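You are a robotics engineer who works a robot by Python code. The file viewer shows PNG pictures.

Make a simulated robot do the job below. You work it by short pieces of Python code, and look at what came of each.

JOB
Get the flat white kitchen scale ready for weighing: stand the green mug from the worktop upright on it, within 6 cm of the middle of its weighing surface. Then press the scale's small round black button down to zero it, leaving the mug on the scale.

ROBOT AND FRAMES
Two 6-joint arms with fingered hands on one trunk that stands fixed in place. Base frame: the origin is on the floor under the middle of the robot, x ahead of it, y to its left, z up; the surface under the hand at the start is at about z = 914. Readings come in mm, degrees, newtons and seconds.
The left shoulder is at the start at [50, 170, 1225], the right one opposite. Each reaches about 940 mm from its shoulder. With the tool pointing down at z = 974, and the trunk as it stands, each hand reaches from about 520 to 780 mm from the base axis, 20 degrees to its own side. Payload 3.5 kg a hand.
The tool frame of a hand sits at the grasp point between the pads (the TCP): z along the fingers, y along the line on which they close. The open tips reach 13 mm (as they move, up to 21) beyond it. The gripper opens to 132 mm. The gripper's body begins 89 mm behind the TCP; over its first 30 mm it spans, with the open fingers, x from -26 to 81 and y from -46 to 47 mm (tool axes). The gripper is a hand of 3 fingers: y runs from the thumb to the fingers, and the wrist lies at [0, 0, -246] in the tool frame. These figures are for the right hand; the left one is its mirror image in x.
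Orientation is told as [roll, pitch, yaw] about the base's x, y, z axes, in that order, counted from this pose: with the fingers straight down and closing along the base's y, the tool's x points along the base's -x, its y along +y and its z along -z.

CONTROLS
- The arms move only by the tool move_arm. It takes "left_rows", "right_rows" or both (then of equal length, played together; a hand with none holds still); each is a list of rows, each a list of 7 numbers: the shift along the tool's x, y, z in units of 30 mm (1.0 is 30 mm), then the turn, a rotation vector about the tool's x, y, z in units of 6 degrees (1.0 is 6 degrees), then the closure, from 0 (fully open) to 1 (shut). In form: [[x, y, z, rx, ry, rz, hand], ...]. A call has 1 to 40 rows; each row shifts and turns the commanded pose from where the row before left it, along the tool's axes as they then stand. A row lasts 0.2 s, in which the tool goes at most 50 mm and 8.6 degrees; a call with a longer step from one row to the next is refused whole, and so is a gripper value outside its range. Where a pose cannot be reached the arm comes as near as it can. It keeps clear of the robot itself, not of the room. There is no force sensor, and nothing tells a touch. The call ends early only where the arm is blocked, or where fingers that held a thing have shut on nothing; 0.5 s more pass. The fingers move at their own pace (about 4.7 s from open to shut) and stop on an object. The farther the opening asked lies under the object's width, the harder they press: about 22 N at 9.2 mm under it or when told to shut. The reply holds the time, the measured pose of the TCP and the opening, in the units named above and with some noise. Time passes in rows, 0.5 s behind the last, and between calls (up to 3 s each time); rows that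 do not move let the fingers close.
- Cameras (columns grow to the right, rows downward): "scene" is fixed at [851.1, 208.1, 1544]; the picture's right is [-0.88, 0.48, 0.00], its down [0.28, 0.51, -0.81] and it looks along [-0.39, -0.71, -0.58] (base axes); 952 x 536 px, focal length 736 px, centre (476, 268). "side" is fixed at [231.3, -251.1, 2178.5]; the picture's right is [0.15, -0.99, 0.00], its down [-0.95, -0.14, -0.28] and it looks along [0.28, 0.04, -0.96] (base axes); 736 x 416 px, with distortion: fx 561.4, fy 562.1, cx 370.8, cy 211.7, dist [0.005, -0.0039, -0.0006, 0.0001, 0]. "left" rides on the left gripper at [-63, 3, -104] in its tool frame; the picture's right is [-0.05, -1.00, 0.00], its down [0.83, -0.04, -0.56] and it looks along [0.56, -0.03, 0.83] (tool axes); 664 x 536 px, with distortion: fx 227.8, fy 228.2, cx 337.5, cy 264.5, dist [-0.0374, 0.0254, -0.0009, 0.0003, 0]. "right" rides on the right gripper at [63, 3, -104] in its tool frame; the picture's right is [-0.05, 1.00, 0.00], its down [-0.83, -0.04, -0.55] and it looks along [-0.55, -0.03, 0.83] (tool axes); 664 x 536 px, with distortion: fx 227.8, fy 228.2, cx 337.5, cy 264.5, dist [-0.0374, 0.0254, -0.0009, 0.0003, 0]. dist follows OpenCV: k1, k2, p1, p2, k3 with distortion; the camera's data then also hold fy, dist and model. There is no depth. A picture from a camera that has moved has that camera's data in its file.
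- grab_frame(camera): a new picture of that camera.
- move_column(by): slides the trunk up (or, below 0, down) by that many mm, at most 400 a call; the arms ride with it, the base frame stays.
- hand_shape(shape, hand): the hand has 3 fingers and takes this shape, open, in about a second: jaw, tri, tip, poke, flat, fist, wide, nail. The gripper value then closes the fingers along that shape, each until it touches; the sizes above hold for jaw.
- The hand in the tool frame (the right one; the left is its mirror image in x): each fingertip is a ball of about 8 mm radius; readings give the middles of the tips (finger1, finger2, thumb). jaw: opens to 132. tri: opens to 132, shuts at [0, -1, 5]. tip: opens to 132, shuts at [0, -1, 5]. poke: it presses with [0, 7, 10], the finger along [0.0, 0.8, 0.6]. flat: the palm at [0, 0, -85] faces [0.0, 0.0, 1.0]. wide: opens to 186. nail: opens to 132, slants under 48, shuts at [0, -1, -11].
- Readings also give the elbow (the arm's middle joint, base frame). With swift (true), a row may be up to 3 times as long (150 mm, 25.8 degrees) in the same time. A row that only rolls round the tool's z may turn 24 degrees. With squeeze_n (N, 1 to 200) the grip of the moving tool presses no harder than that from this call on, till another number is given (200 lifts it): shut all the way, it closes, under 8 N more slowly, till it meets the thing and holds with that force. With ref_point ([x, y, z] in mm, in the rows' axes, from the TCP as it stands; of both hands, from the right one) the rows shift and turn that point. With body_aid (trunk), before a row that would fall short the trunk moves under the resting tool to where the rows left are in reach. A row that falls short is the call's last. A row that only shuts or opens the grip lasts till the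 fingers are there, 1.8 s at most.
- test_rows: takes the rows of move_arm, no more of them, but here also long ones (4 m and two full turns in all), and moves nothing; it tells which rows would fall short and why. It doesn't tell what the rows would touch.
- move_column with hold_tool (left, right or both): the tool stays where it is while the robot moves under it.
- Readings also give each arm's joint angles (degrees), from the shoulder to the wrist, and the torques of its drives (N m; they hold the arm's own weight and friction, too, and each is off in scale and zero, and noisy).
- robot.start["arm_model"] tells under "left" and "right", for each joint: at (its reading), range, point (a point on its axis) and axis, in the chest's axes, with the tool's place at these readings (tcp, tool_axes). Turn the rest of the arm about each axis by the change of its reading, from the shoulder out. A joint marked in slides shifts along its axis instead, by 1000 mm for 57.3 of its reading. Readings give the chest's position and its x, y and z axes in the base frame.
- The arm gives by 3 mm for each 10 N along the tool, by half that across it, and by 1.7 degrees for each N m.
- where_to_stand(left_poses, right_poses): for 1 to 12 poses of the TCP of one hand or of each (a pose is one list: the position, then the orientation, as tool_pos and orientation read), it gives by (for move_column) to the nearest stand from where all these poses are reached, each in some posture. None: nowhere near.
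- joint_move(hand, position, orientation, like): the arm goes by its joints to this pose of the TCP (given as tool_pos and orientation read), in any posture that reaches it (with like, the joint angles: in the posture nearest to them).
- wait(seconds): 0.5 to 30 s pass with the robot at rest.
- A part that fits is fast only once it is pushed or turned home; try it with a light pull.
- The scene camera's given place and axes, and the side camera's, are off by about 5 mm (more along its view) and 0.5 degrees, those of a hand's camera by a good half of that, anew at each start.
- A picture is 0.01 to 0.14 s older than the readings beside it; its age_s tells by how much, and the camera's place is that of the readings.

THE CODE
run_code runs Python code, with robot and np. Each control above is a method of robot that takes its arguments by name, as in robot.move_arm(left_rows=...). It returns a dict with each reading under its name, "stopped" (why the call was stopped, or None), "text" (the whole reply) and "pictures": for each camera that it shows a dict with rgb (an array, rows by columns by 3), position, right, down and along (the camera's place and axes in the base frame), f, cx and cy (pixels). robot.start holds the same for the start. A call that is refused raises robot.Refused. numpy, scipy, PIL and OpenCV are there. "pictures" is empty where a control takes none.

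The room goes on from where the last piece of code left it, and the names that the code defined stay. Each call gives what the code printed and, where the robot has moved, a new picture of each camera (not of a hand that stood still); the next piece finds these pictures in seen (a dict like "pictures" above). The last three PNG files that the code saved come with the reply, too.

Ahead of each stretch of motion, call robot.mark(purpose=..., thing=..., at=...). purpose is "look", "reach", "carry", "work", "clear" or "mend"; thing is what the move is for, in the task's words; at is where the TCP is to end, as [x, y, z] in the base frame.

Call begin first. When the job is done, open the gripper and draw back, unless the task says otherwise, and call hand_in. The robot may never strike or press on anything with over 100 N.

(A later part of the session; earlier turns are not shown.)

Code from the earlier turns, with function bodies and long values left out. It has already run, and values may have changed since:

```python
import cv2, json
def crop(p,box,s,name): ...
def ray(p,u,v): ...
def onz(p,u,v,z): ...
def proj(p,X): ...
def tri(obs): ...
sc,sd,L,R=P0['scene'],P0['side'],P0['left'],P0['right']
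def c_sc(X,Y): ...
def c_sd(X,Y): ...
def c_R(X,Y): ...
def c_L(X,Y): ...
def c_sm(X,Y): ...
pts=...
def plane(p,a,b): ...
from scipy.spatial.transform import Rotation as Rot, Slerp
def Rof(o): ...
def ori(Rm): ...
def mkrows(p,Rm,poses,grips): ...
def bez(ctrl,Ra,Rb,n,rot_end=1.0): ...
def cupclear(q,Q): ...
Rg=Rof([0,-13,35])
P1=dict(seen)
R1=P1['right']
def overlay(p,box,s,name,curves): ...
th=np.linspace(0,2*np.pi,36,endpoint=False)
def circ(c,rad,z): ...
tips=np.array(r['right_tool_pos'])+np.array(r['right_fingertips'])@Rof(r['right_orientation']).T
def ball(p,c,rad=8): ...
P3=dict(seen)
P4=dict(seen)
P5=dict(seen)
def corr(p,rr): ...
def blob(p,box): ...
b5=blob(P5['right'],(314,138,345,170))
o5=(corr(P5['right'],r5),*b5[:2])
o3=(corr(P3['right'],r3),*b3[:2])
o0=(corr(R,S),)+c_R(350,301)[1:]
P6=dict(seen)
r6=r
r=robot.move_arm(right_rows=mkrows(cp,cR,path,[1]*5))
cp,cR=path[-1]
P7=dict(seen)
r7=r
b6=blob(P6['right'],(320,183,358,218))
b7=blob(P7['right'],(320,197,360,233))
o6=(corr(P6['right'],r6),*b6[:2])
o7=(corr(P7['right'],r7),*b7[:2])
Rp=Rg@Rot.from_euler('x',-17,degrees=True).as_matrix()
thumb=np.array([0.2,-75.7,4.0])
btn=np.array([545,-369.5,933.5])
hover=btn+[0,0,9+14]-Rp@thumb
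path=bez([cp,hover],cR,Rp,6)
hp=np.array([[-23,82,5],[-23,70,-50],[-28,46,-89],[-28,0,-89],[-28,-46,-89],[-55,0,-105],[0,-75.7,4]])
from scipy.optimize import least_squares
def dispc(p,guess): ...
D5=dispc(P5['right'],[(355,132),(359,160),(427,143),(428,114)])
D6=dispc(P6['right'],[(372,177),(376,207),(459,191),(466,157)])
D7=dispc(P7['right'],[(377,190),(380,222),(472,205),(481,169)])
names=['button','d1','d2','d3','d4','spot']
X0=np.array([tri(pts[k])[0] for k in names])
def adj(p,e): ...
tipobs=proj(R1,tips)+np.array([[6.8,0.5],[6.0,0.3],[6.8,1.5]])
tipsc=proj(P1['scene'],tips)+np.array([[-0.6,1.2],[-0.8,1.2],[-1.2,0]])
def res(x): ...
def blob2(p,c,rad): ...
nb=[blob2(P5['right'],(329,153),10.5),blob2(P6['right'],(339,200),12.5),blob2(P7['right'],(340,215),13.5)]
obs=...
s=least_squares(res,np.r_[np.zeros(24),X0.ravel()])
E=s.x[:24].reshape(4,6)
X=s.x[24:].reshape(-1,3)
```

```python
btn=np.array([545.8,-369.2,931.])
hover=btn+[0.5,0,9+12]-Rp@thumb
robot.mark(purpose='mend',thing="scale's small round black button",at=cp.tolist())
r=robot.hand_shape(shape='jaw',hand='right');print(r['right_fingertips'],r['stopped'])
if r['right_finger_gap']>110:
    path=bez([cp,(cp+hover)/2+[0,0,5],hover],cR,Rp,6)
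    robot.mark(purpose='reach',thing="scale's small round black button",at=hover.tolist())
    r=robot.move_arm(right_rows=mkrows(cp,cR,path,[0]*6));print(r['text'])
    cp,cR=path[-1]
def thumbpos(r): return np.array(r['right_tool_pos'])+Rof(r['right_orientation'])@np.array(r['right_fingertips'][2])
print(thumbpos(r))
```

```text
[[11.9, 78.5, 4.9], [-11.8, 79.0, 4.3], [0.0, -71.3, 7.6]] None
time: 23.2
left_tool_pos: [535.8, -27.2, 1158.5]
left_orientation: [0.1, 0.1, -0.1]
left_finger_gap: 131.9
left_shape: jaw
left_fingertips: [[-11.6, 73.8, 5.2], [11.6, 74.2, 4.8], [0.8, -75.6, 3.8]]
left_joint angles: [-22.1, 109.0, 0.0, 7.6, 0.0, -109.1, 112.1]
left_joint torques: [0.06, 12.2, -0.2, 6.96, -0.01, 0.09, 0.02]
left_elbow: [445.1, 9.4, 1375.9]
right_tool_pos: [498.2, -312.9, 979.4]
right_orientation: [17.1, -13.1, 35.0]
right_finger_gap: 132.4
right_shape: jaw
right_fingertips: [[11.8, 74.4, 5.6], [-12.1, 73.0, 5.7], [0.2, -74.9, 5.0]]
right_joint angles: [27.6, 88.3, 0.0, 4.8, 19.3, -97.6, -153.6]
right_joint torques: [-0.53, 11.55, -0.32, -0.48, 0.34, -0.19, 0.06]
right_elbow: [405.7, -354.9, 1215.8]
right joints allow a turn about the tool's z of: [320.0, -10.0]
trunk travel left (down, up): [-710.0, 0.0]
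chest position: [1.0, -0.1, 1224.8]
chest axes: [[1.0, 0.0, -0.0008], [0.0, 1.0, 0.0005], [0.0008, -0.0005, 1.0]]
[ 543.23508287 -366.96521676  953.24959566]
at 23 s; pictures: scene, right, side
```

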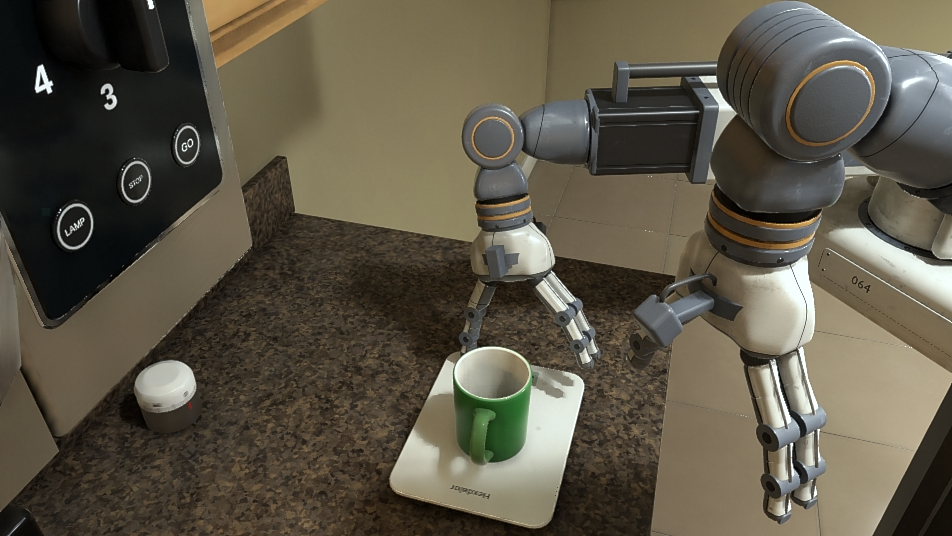

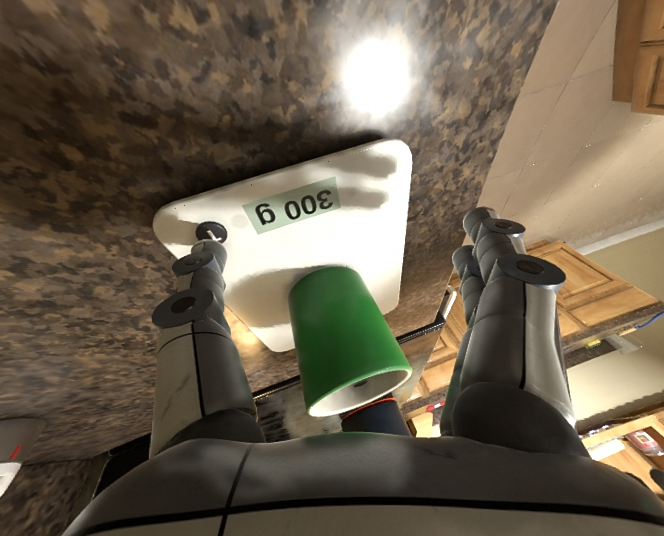

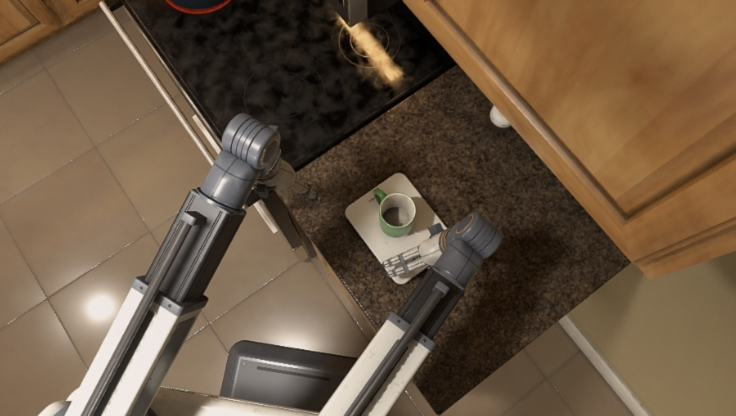

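```python
P8=dict(seen);r8=r
print(onz(adj(P8['right'],E[2]),211,233,930))
off=r['right_tool_pos'][2]-cp[2]
poses=[(cp+d,Rp) for d in np.array([[1.3,-1.1,-4],[2.3,-2,-9],[2.3,-2,-13],[2.3,-2,-16],[2.3,-2,-17.5]])]
robot.mark(purpose='work',thing="scale's small round black button",at=poses[-1][0].tolist())
r=robot.move_arm(right_rows=mkrows(cp,cR,poses,[0]*5));cp,cR=poses[-1]
def rep(r): 
    give=r['right_tool_pos'][2]-cp[2]-off
    print(r['stopped'],'give',round(give,1),thumbpos(r).round(1),r['right_fingertips'][2],r['right_orientation'],r['right_joint torques']);return give
if rep(r)<1.2 and r['stopped'] is None:
    poses=[(cp-[0,0,3],Rp)]
    r=robot.move_arm(right_rows=mkrows(cp,cR,poses,[0]));cp,cR=poses[-1];rep(r)
pp=r['pictures'].get('right') or robot.grab_frame(camera='right')['pictures']['right']
poses=[(cp+[0,0,d],Rp) for d in (6,18,28)]
robot.mark(purpose='clear',thing="scale's small round black button",at=poses[-1][0].tolist())
r=robot.move_arm(right_rows=mkrows(cp,cR,poses,[0]*3));cp,cR=poses[-1];rep(r)
crop(pp,(130,120,430,340),3,'a.png')
```

```text
[ 546.94896161 -368.22802296  930.        ]
None give 3.2 [ 547.8 -368.7  940.9] [-0.3, -75.7, 4.1] [16.1, -13.3, 35.3] [-0.01, 6.84, -0.14, 0.43, -0.5, -0.03, 0.23]
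None give -1.1 [ 547.1 -370.   963.3] [-0.3, -75.7, 4.1] [17.2, -13.1, 35.0] [-0.13, 10.91, 0.23, -0.15, 0.33, -0.2, 0.02]
at 26 s; pictures: scene, right, side, a.png
```

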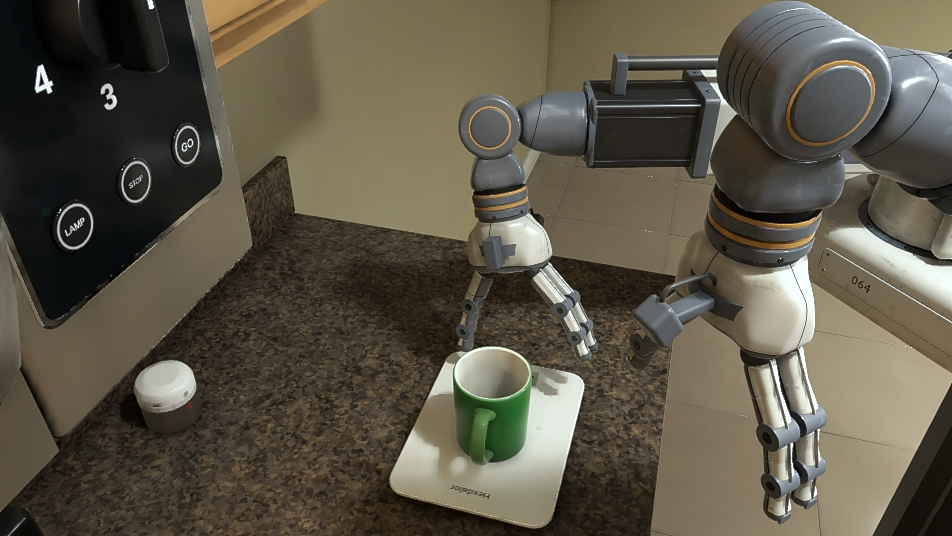

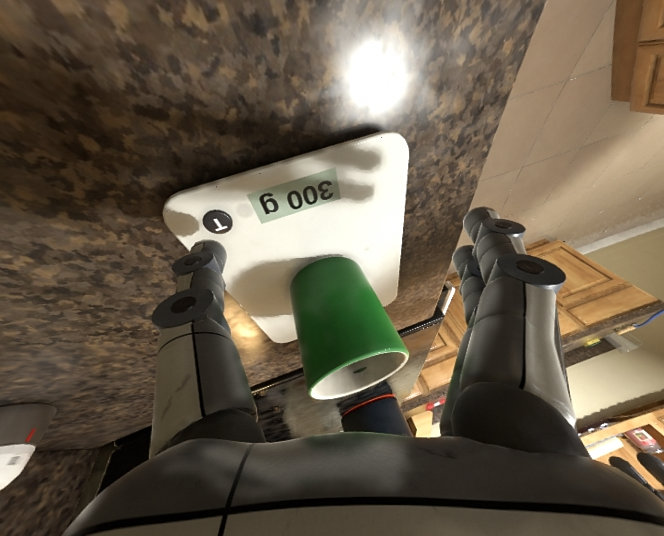

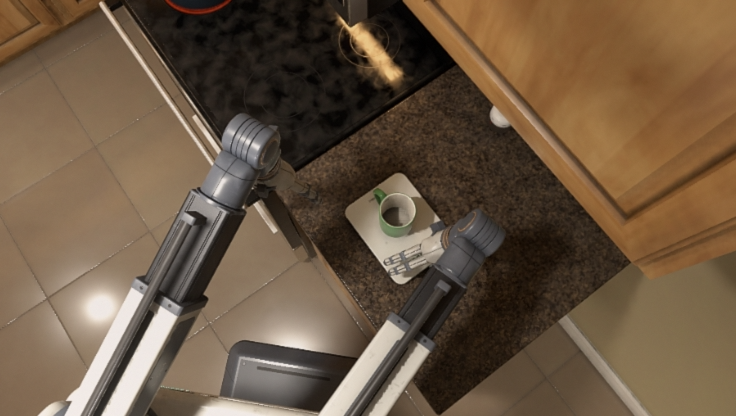

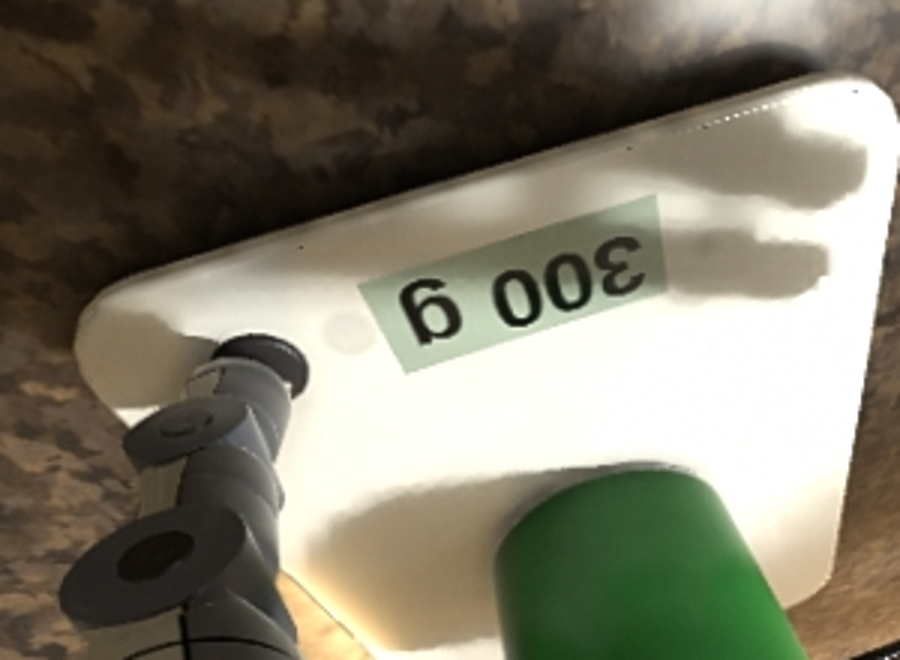

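```python
P9=dict(seen)
r=robot.wait(seconds=1.5)
q=robot.grab_frame(camera='right')['pictures']['right']
crop(q,(130,120,430,340),3,'a.png')
crop(pp,(180,215,260,275),12,'b.png')
crop(P8['right'],(175,205,255,265),12,'c.png')
```

```text
at 27 s; pictures: scene, side, a.png, b.png, c.png
```

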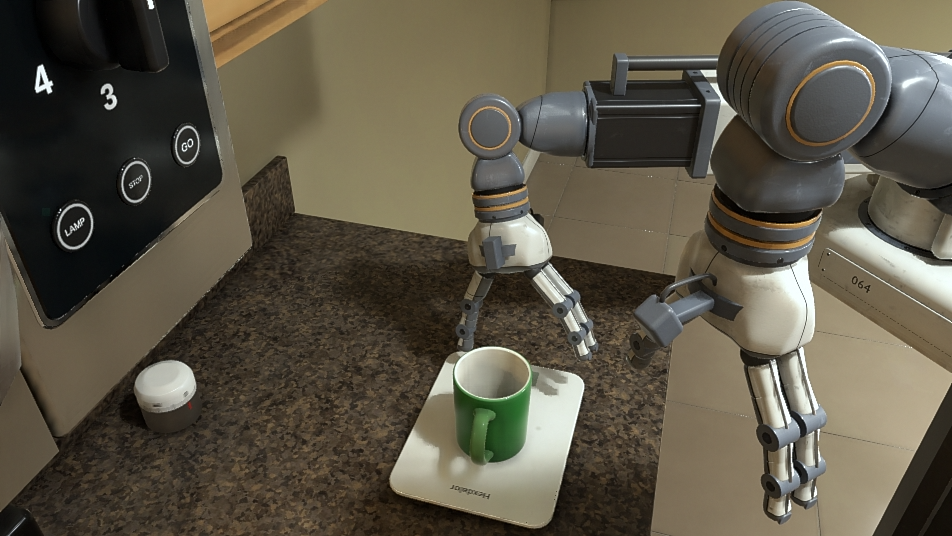

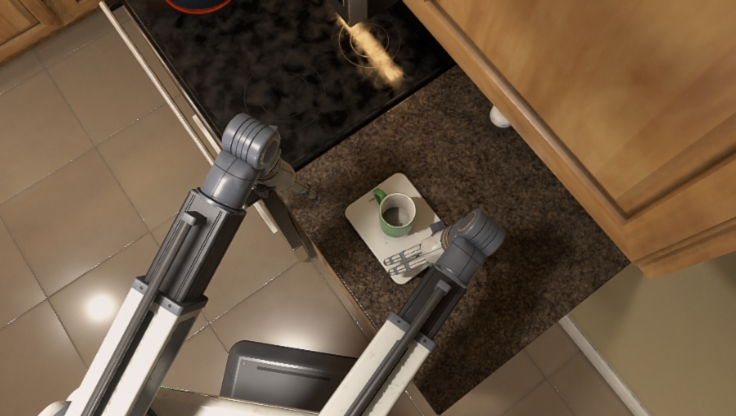

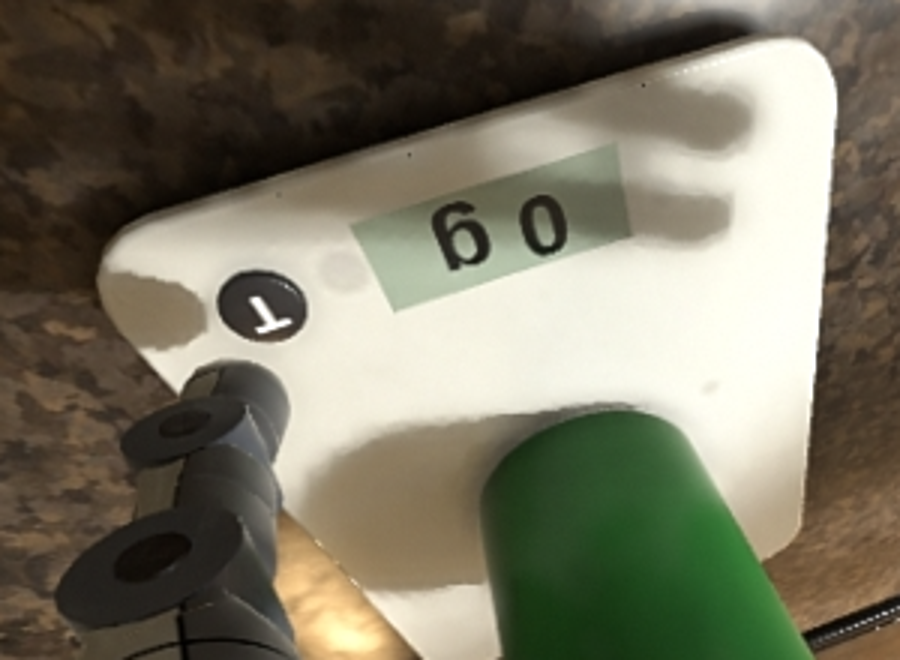

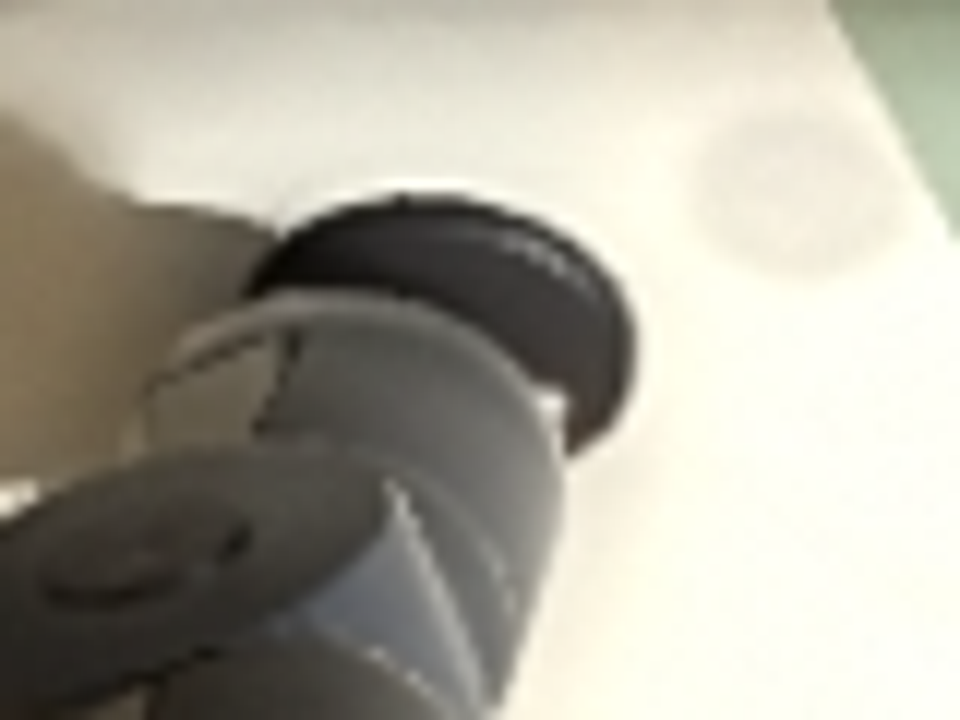

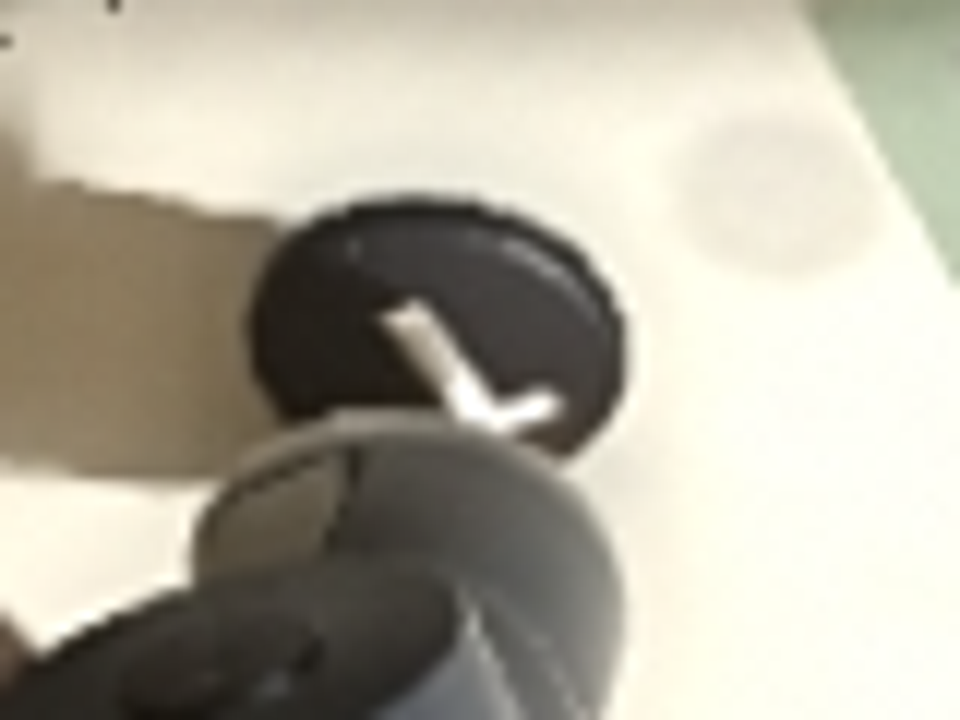

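```python
end=cp+[-45,-45,115]
path=bez([cp,cp+[-5,-5,60],end],cR,cR,7)
print([round(cupclear(*a)) for a in path])
robot.mark(purpose='clear',thing='kitchen scale',at=end.tolist())
r=robot.move_arm(right_rows=mkrows(cp,cR,path,[0]*7));cp,cR=path[-1];print(r['stopped'],r['right_tool_pos'],r['right_finger_gap'])
a=robot.grab_frame(camera='scene')['pictures']['scene'];b=robot.grab_frame(camera='side')['pictures']['side']
cs=np.array([[553,-397.5,931],[438,-286,931],[583.5,-135.5,931],[699,-247.5,931]])
overlay(a,(370,320,610,536),4,'a.png',[circ([577,-257],39.6,1025),cs])
overlay(b,(330,150,480,300),6,'b.png',[circ([577,-257],39.6,1025),cs])
m=tri([(a,492,371),(b,397.5,210)]);print(m,np.linalg.norm(m[0][:2]-cs.mean(0)[:2]))
```

```text
[168, 152, 131, 111, 97, 90, 88]
None [457.1, -361.8, 1103.0] 131.7
(array([ 577.4, -257.1, 1027.2]), [1.3, 1.3]) 13.121594796365233
at 29 s; pictures: scene, right, side, a.png, b.png
```

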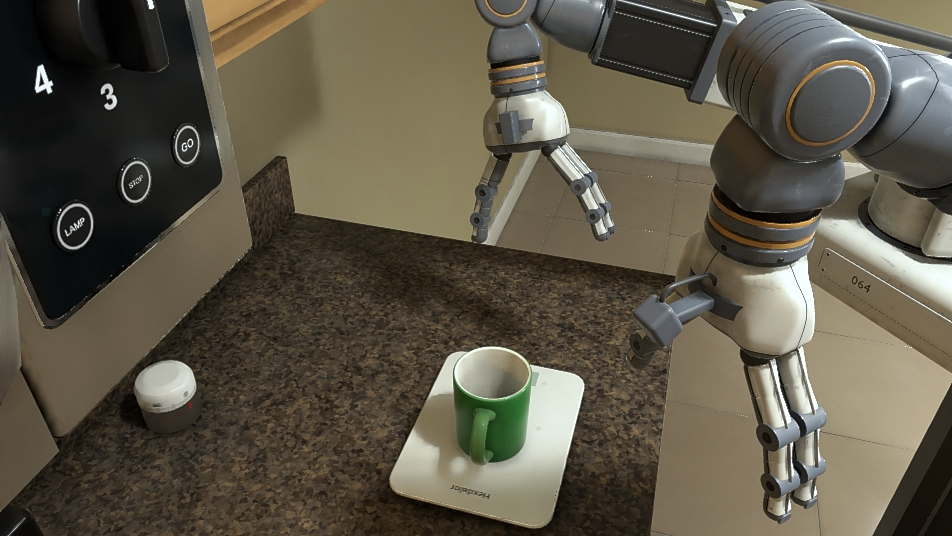

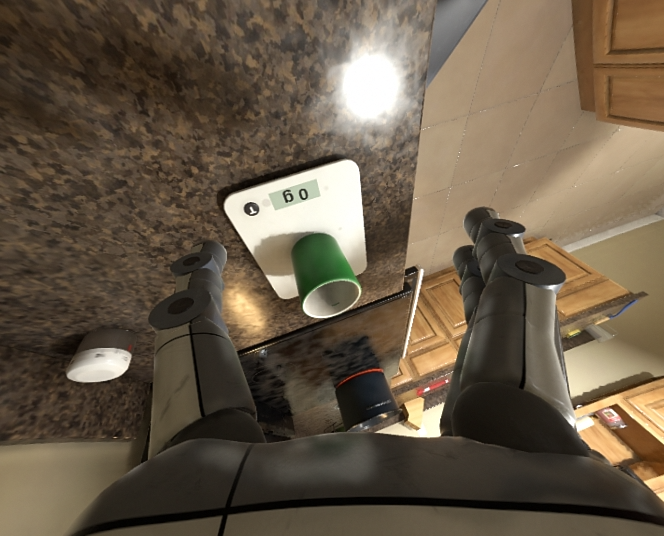

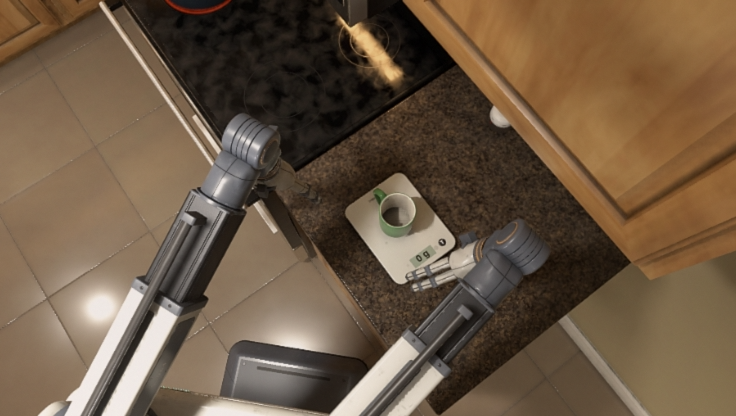

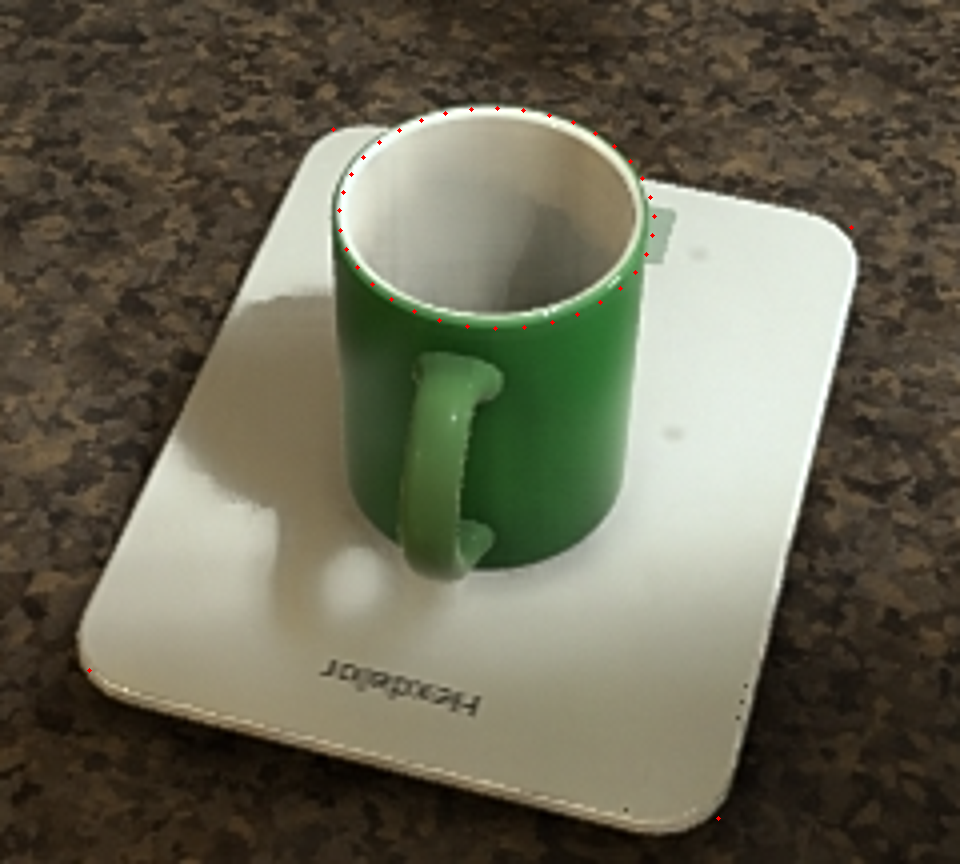

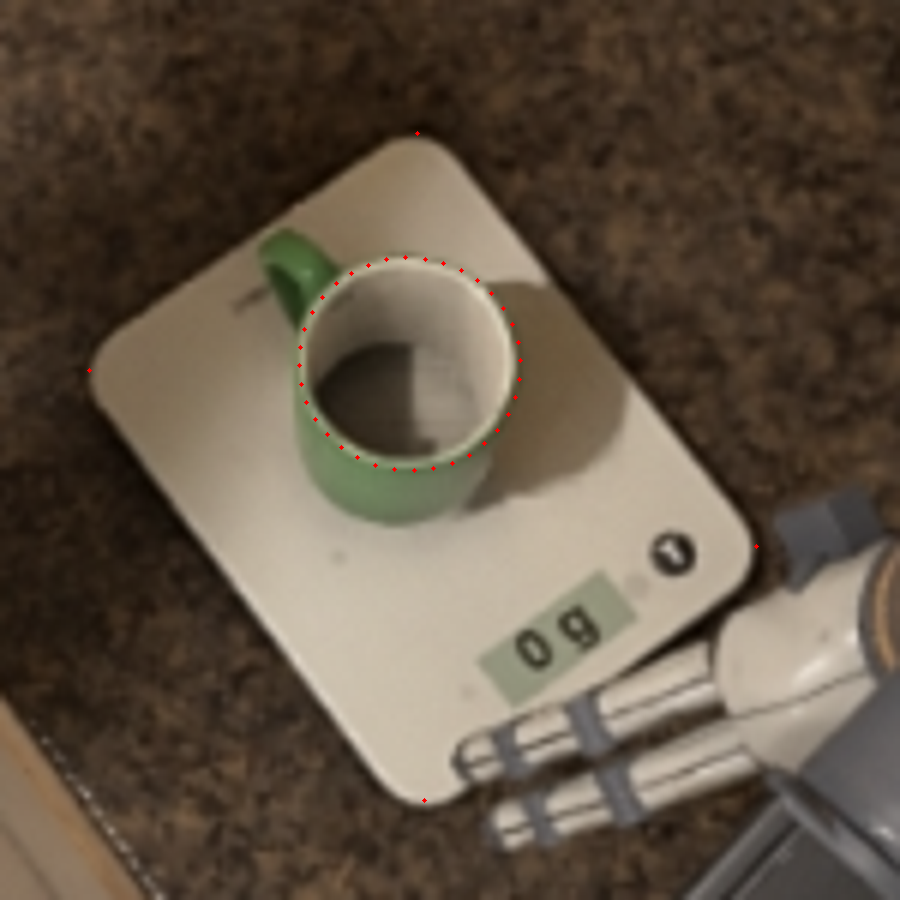

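Request:
hand_in()

```text
Handed in.
```

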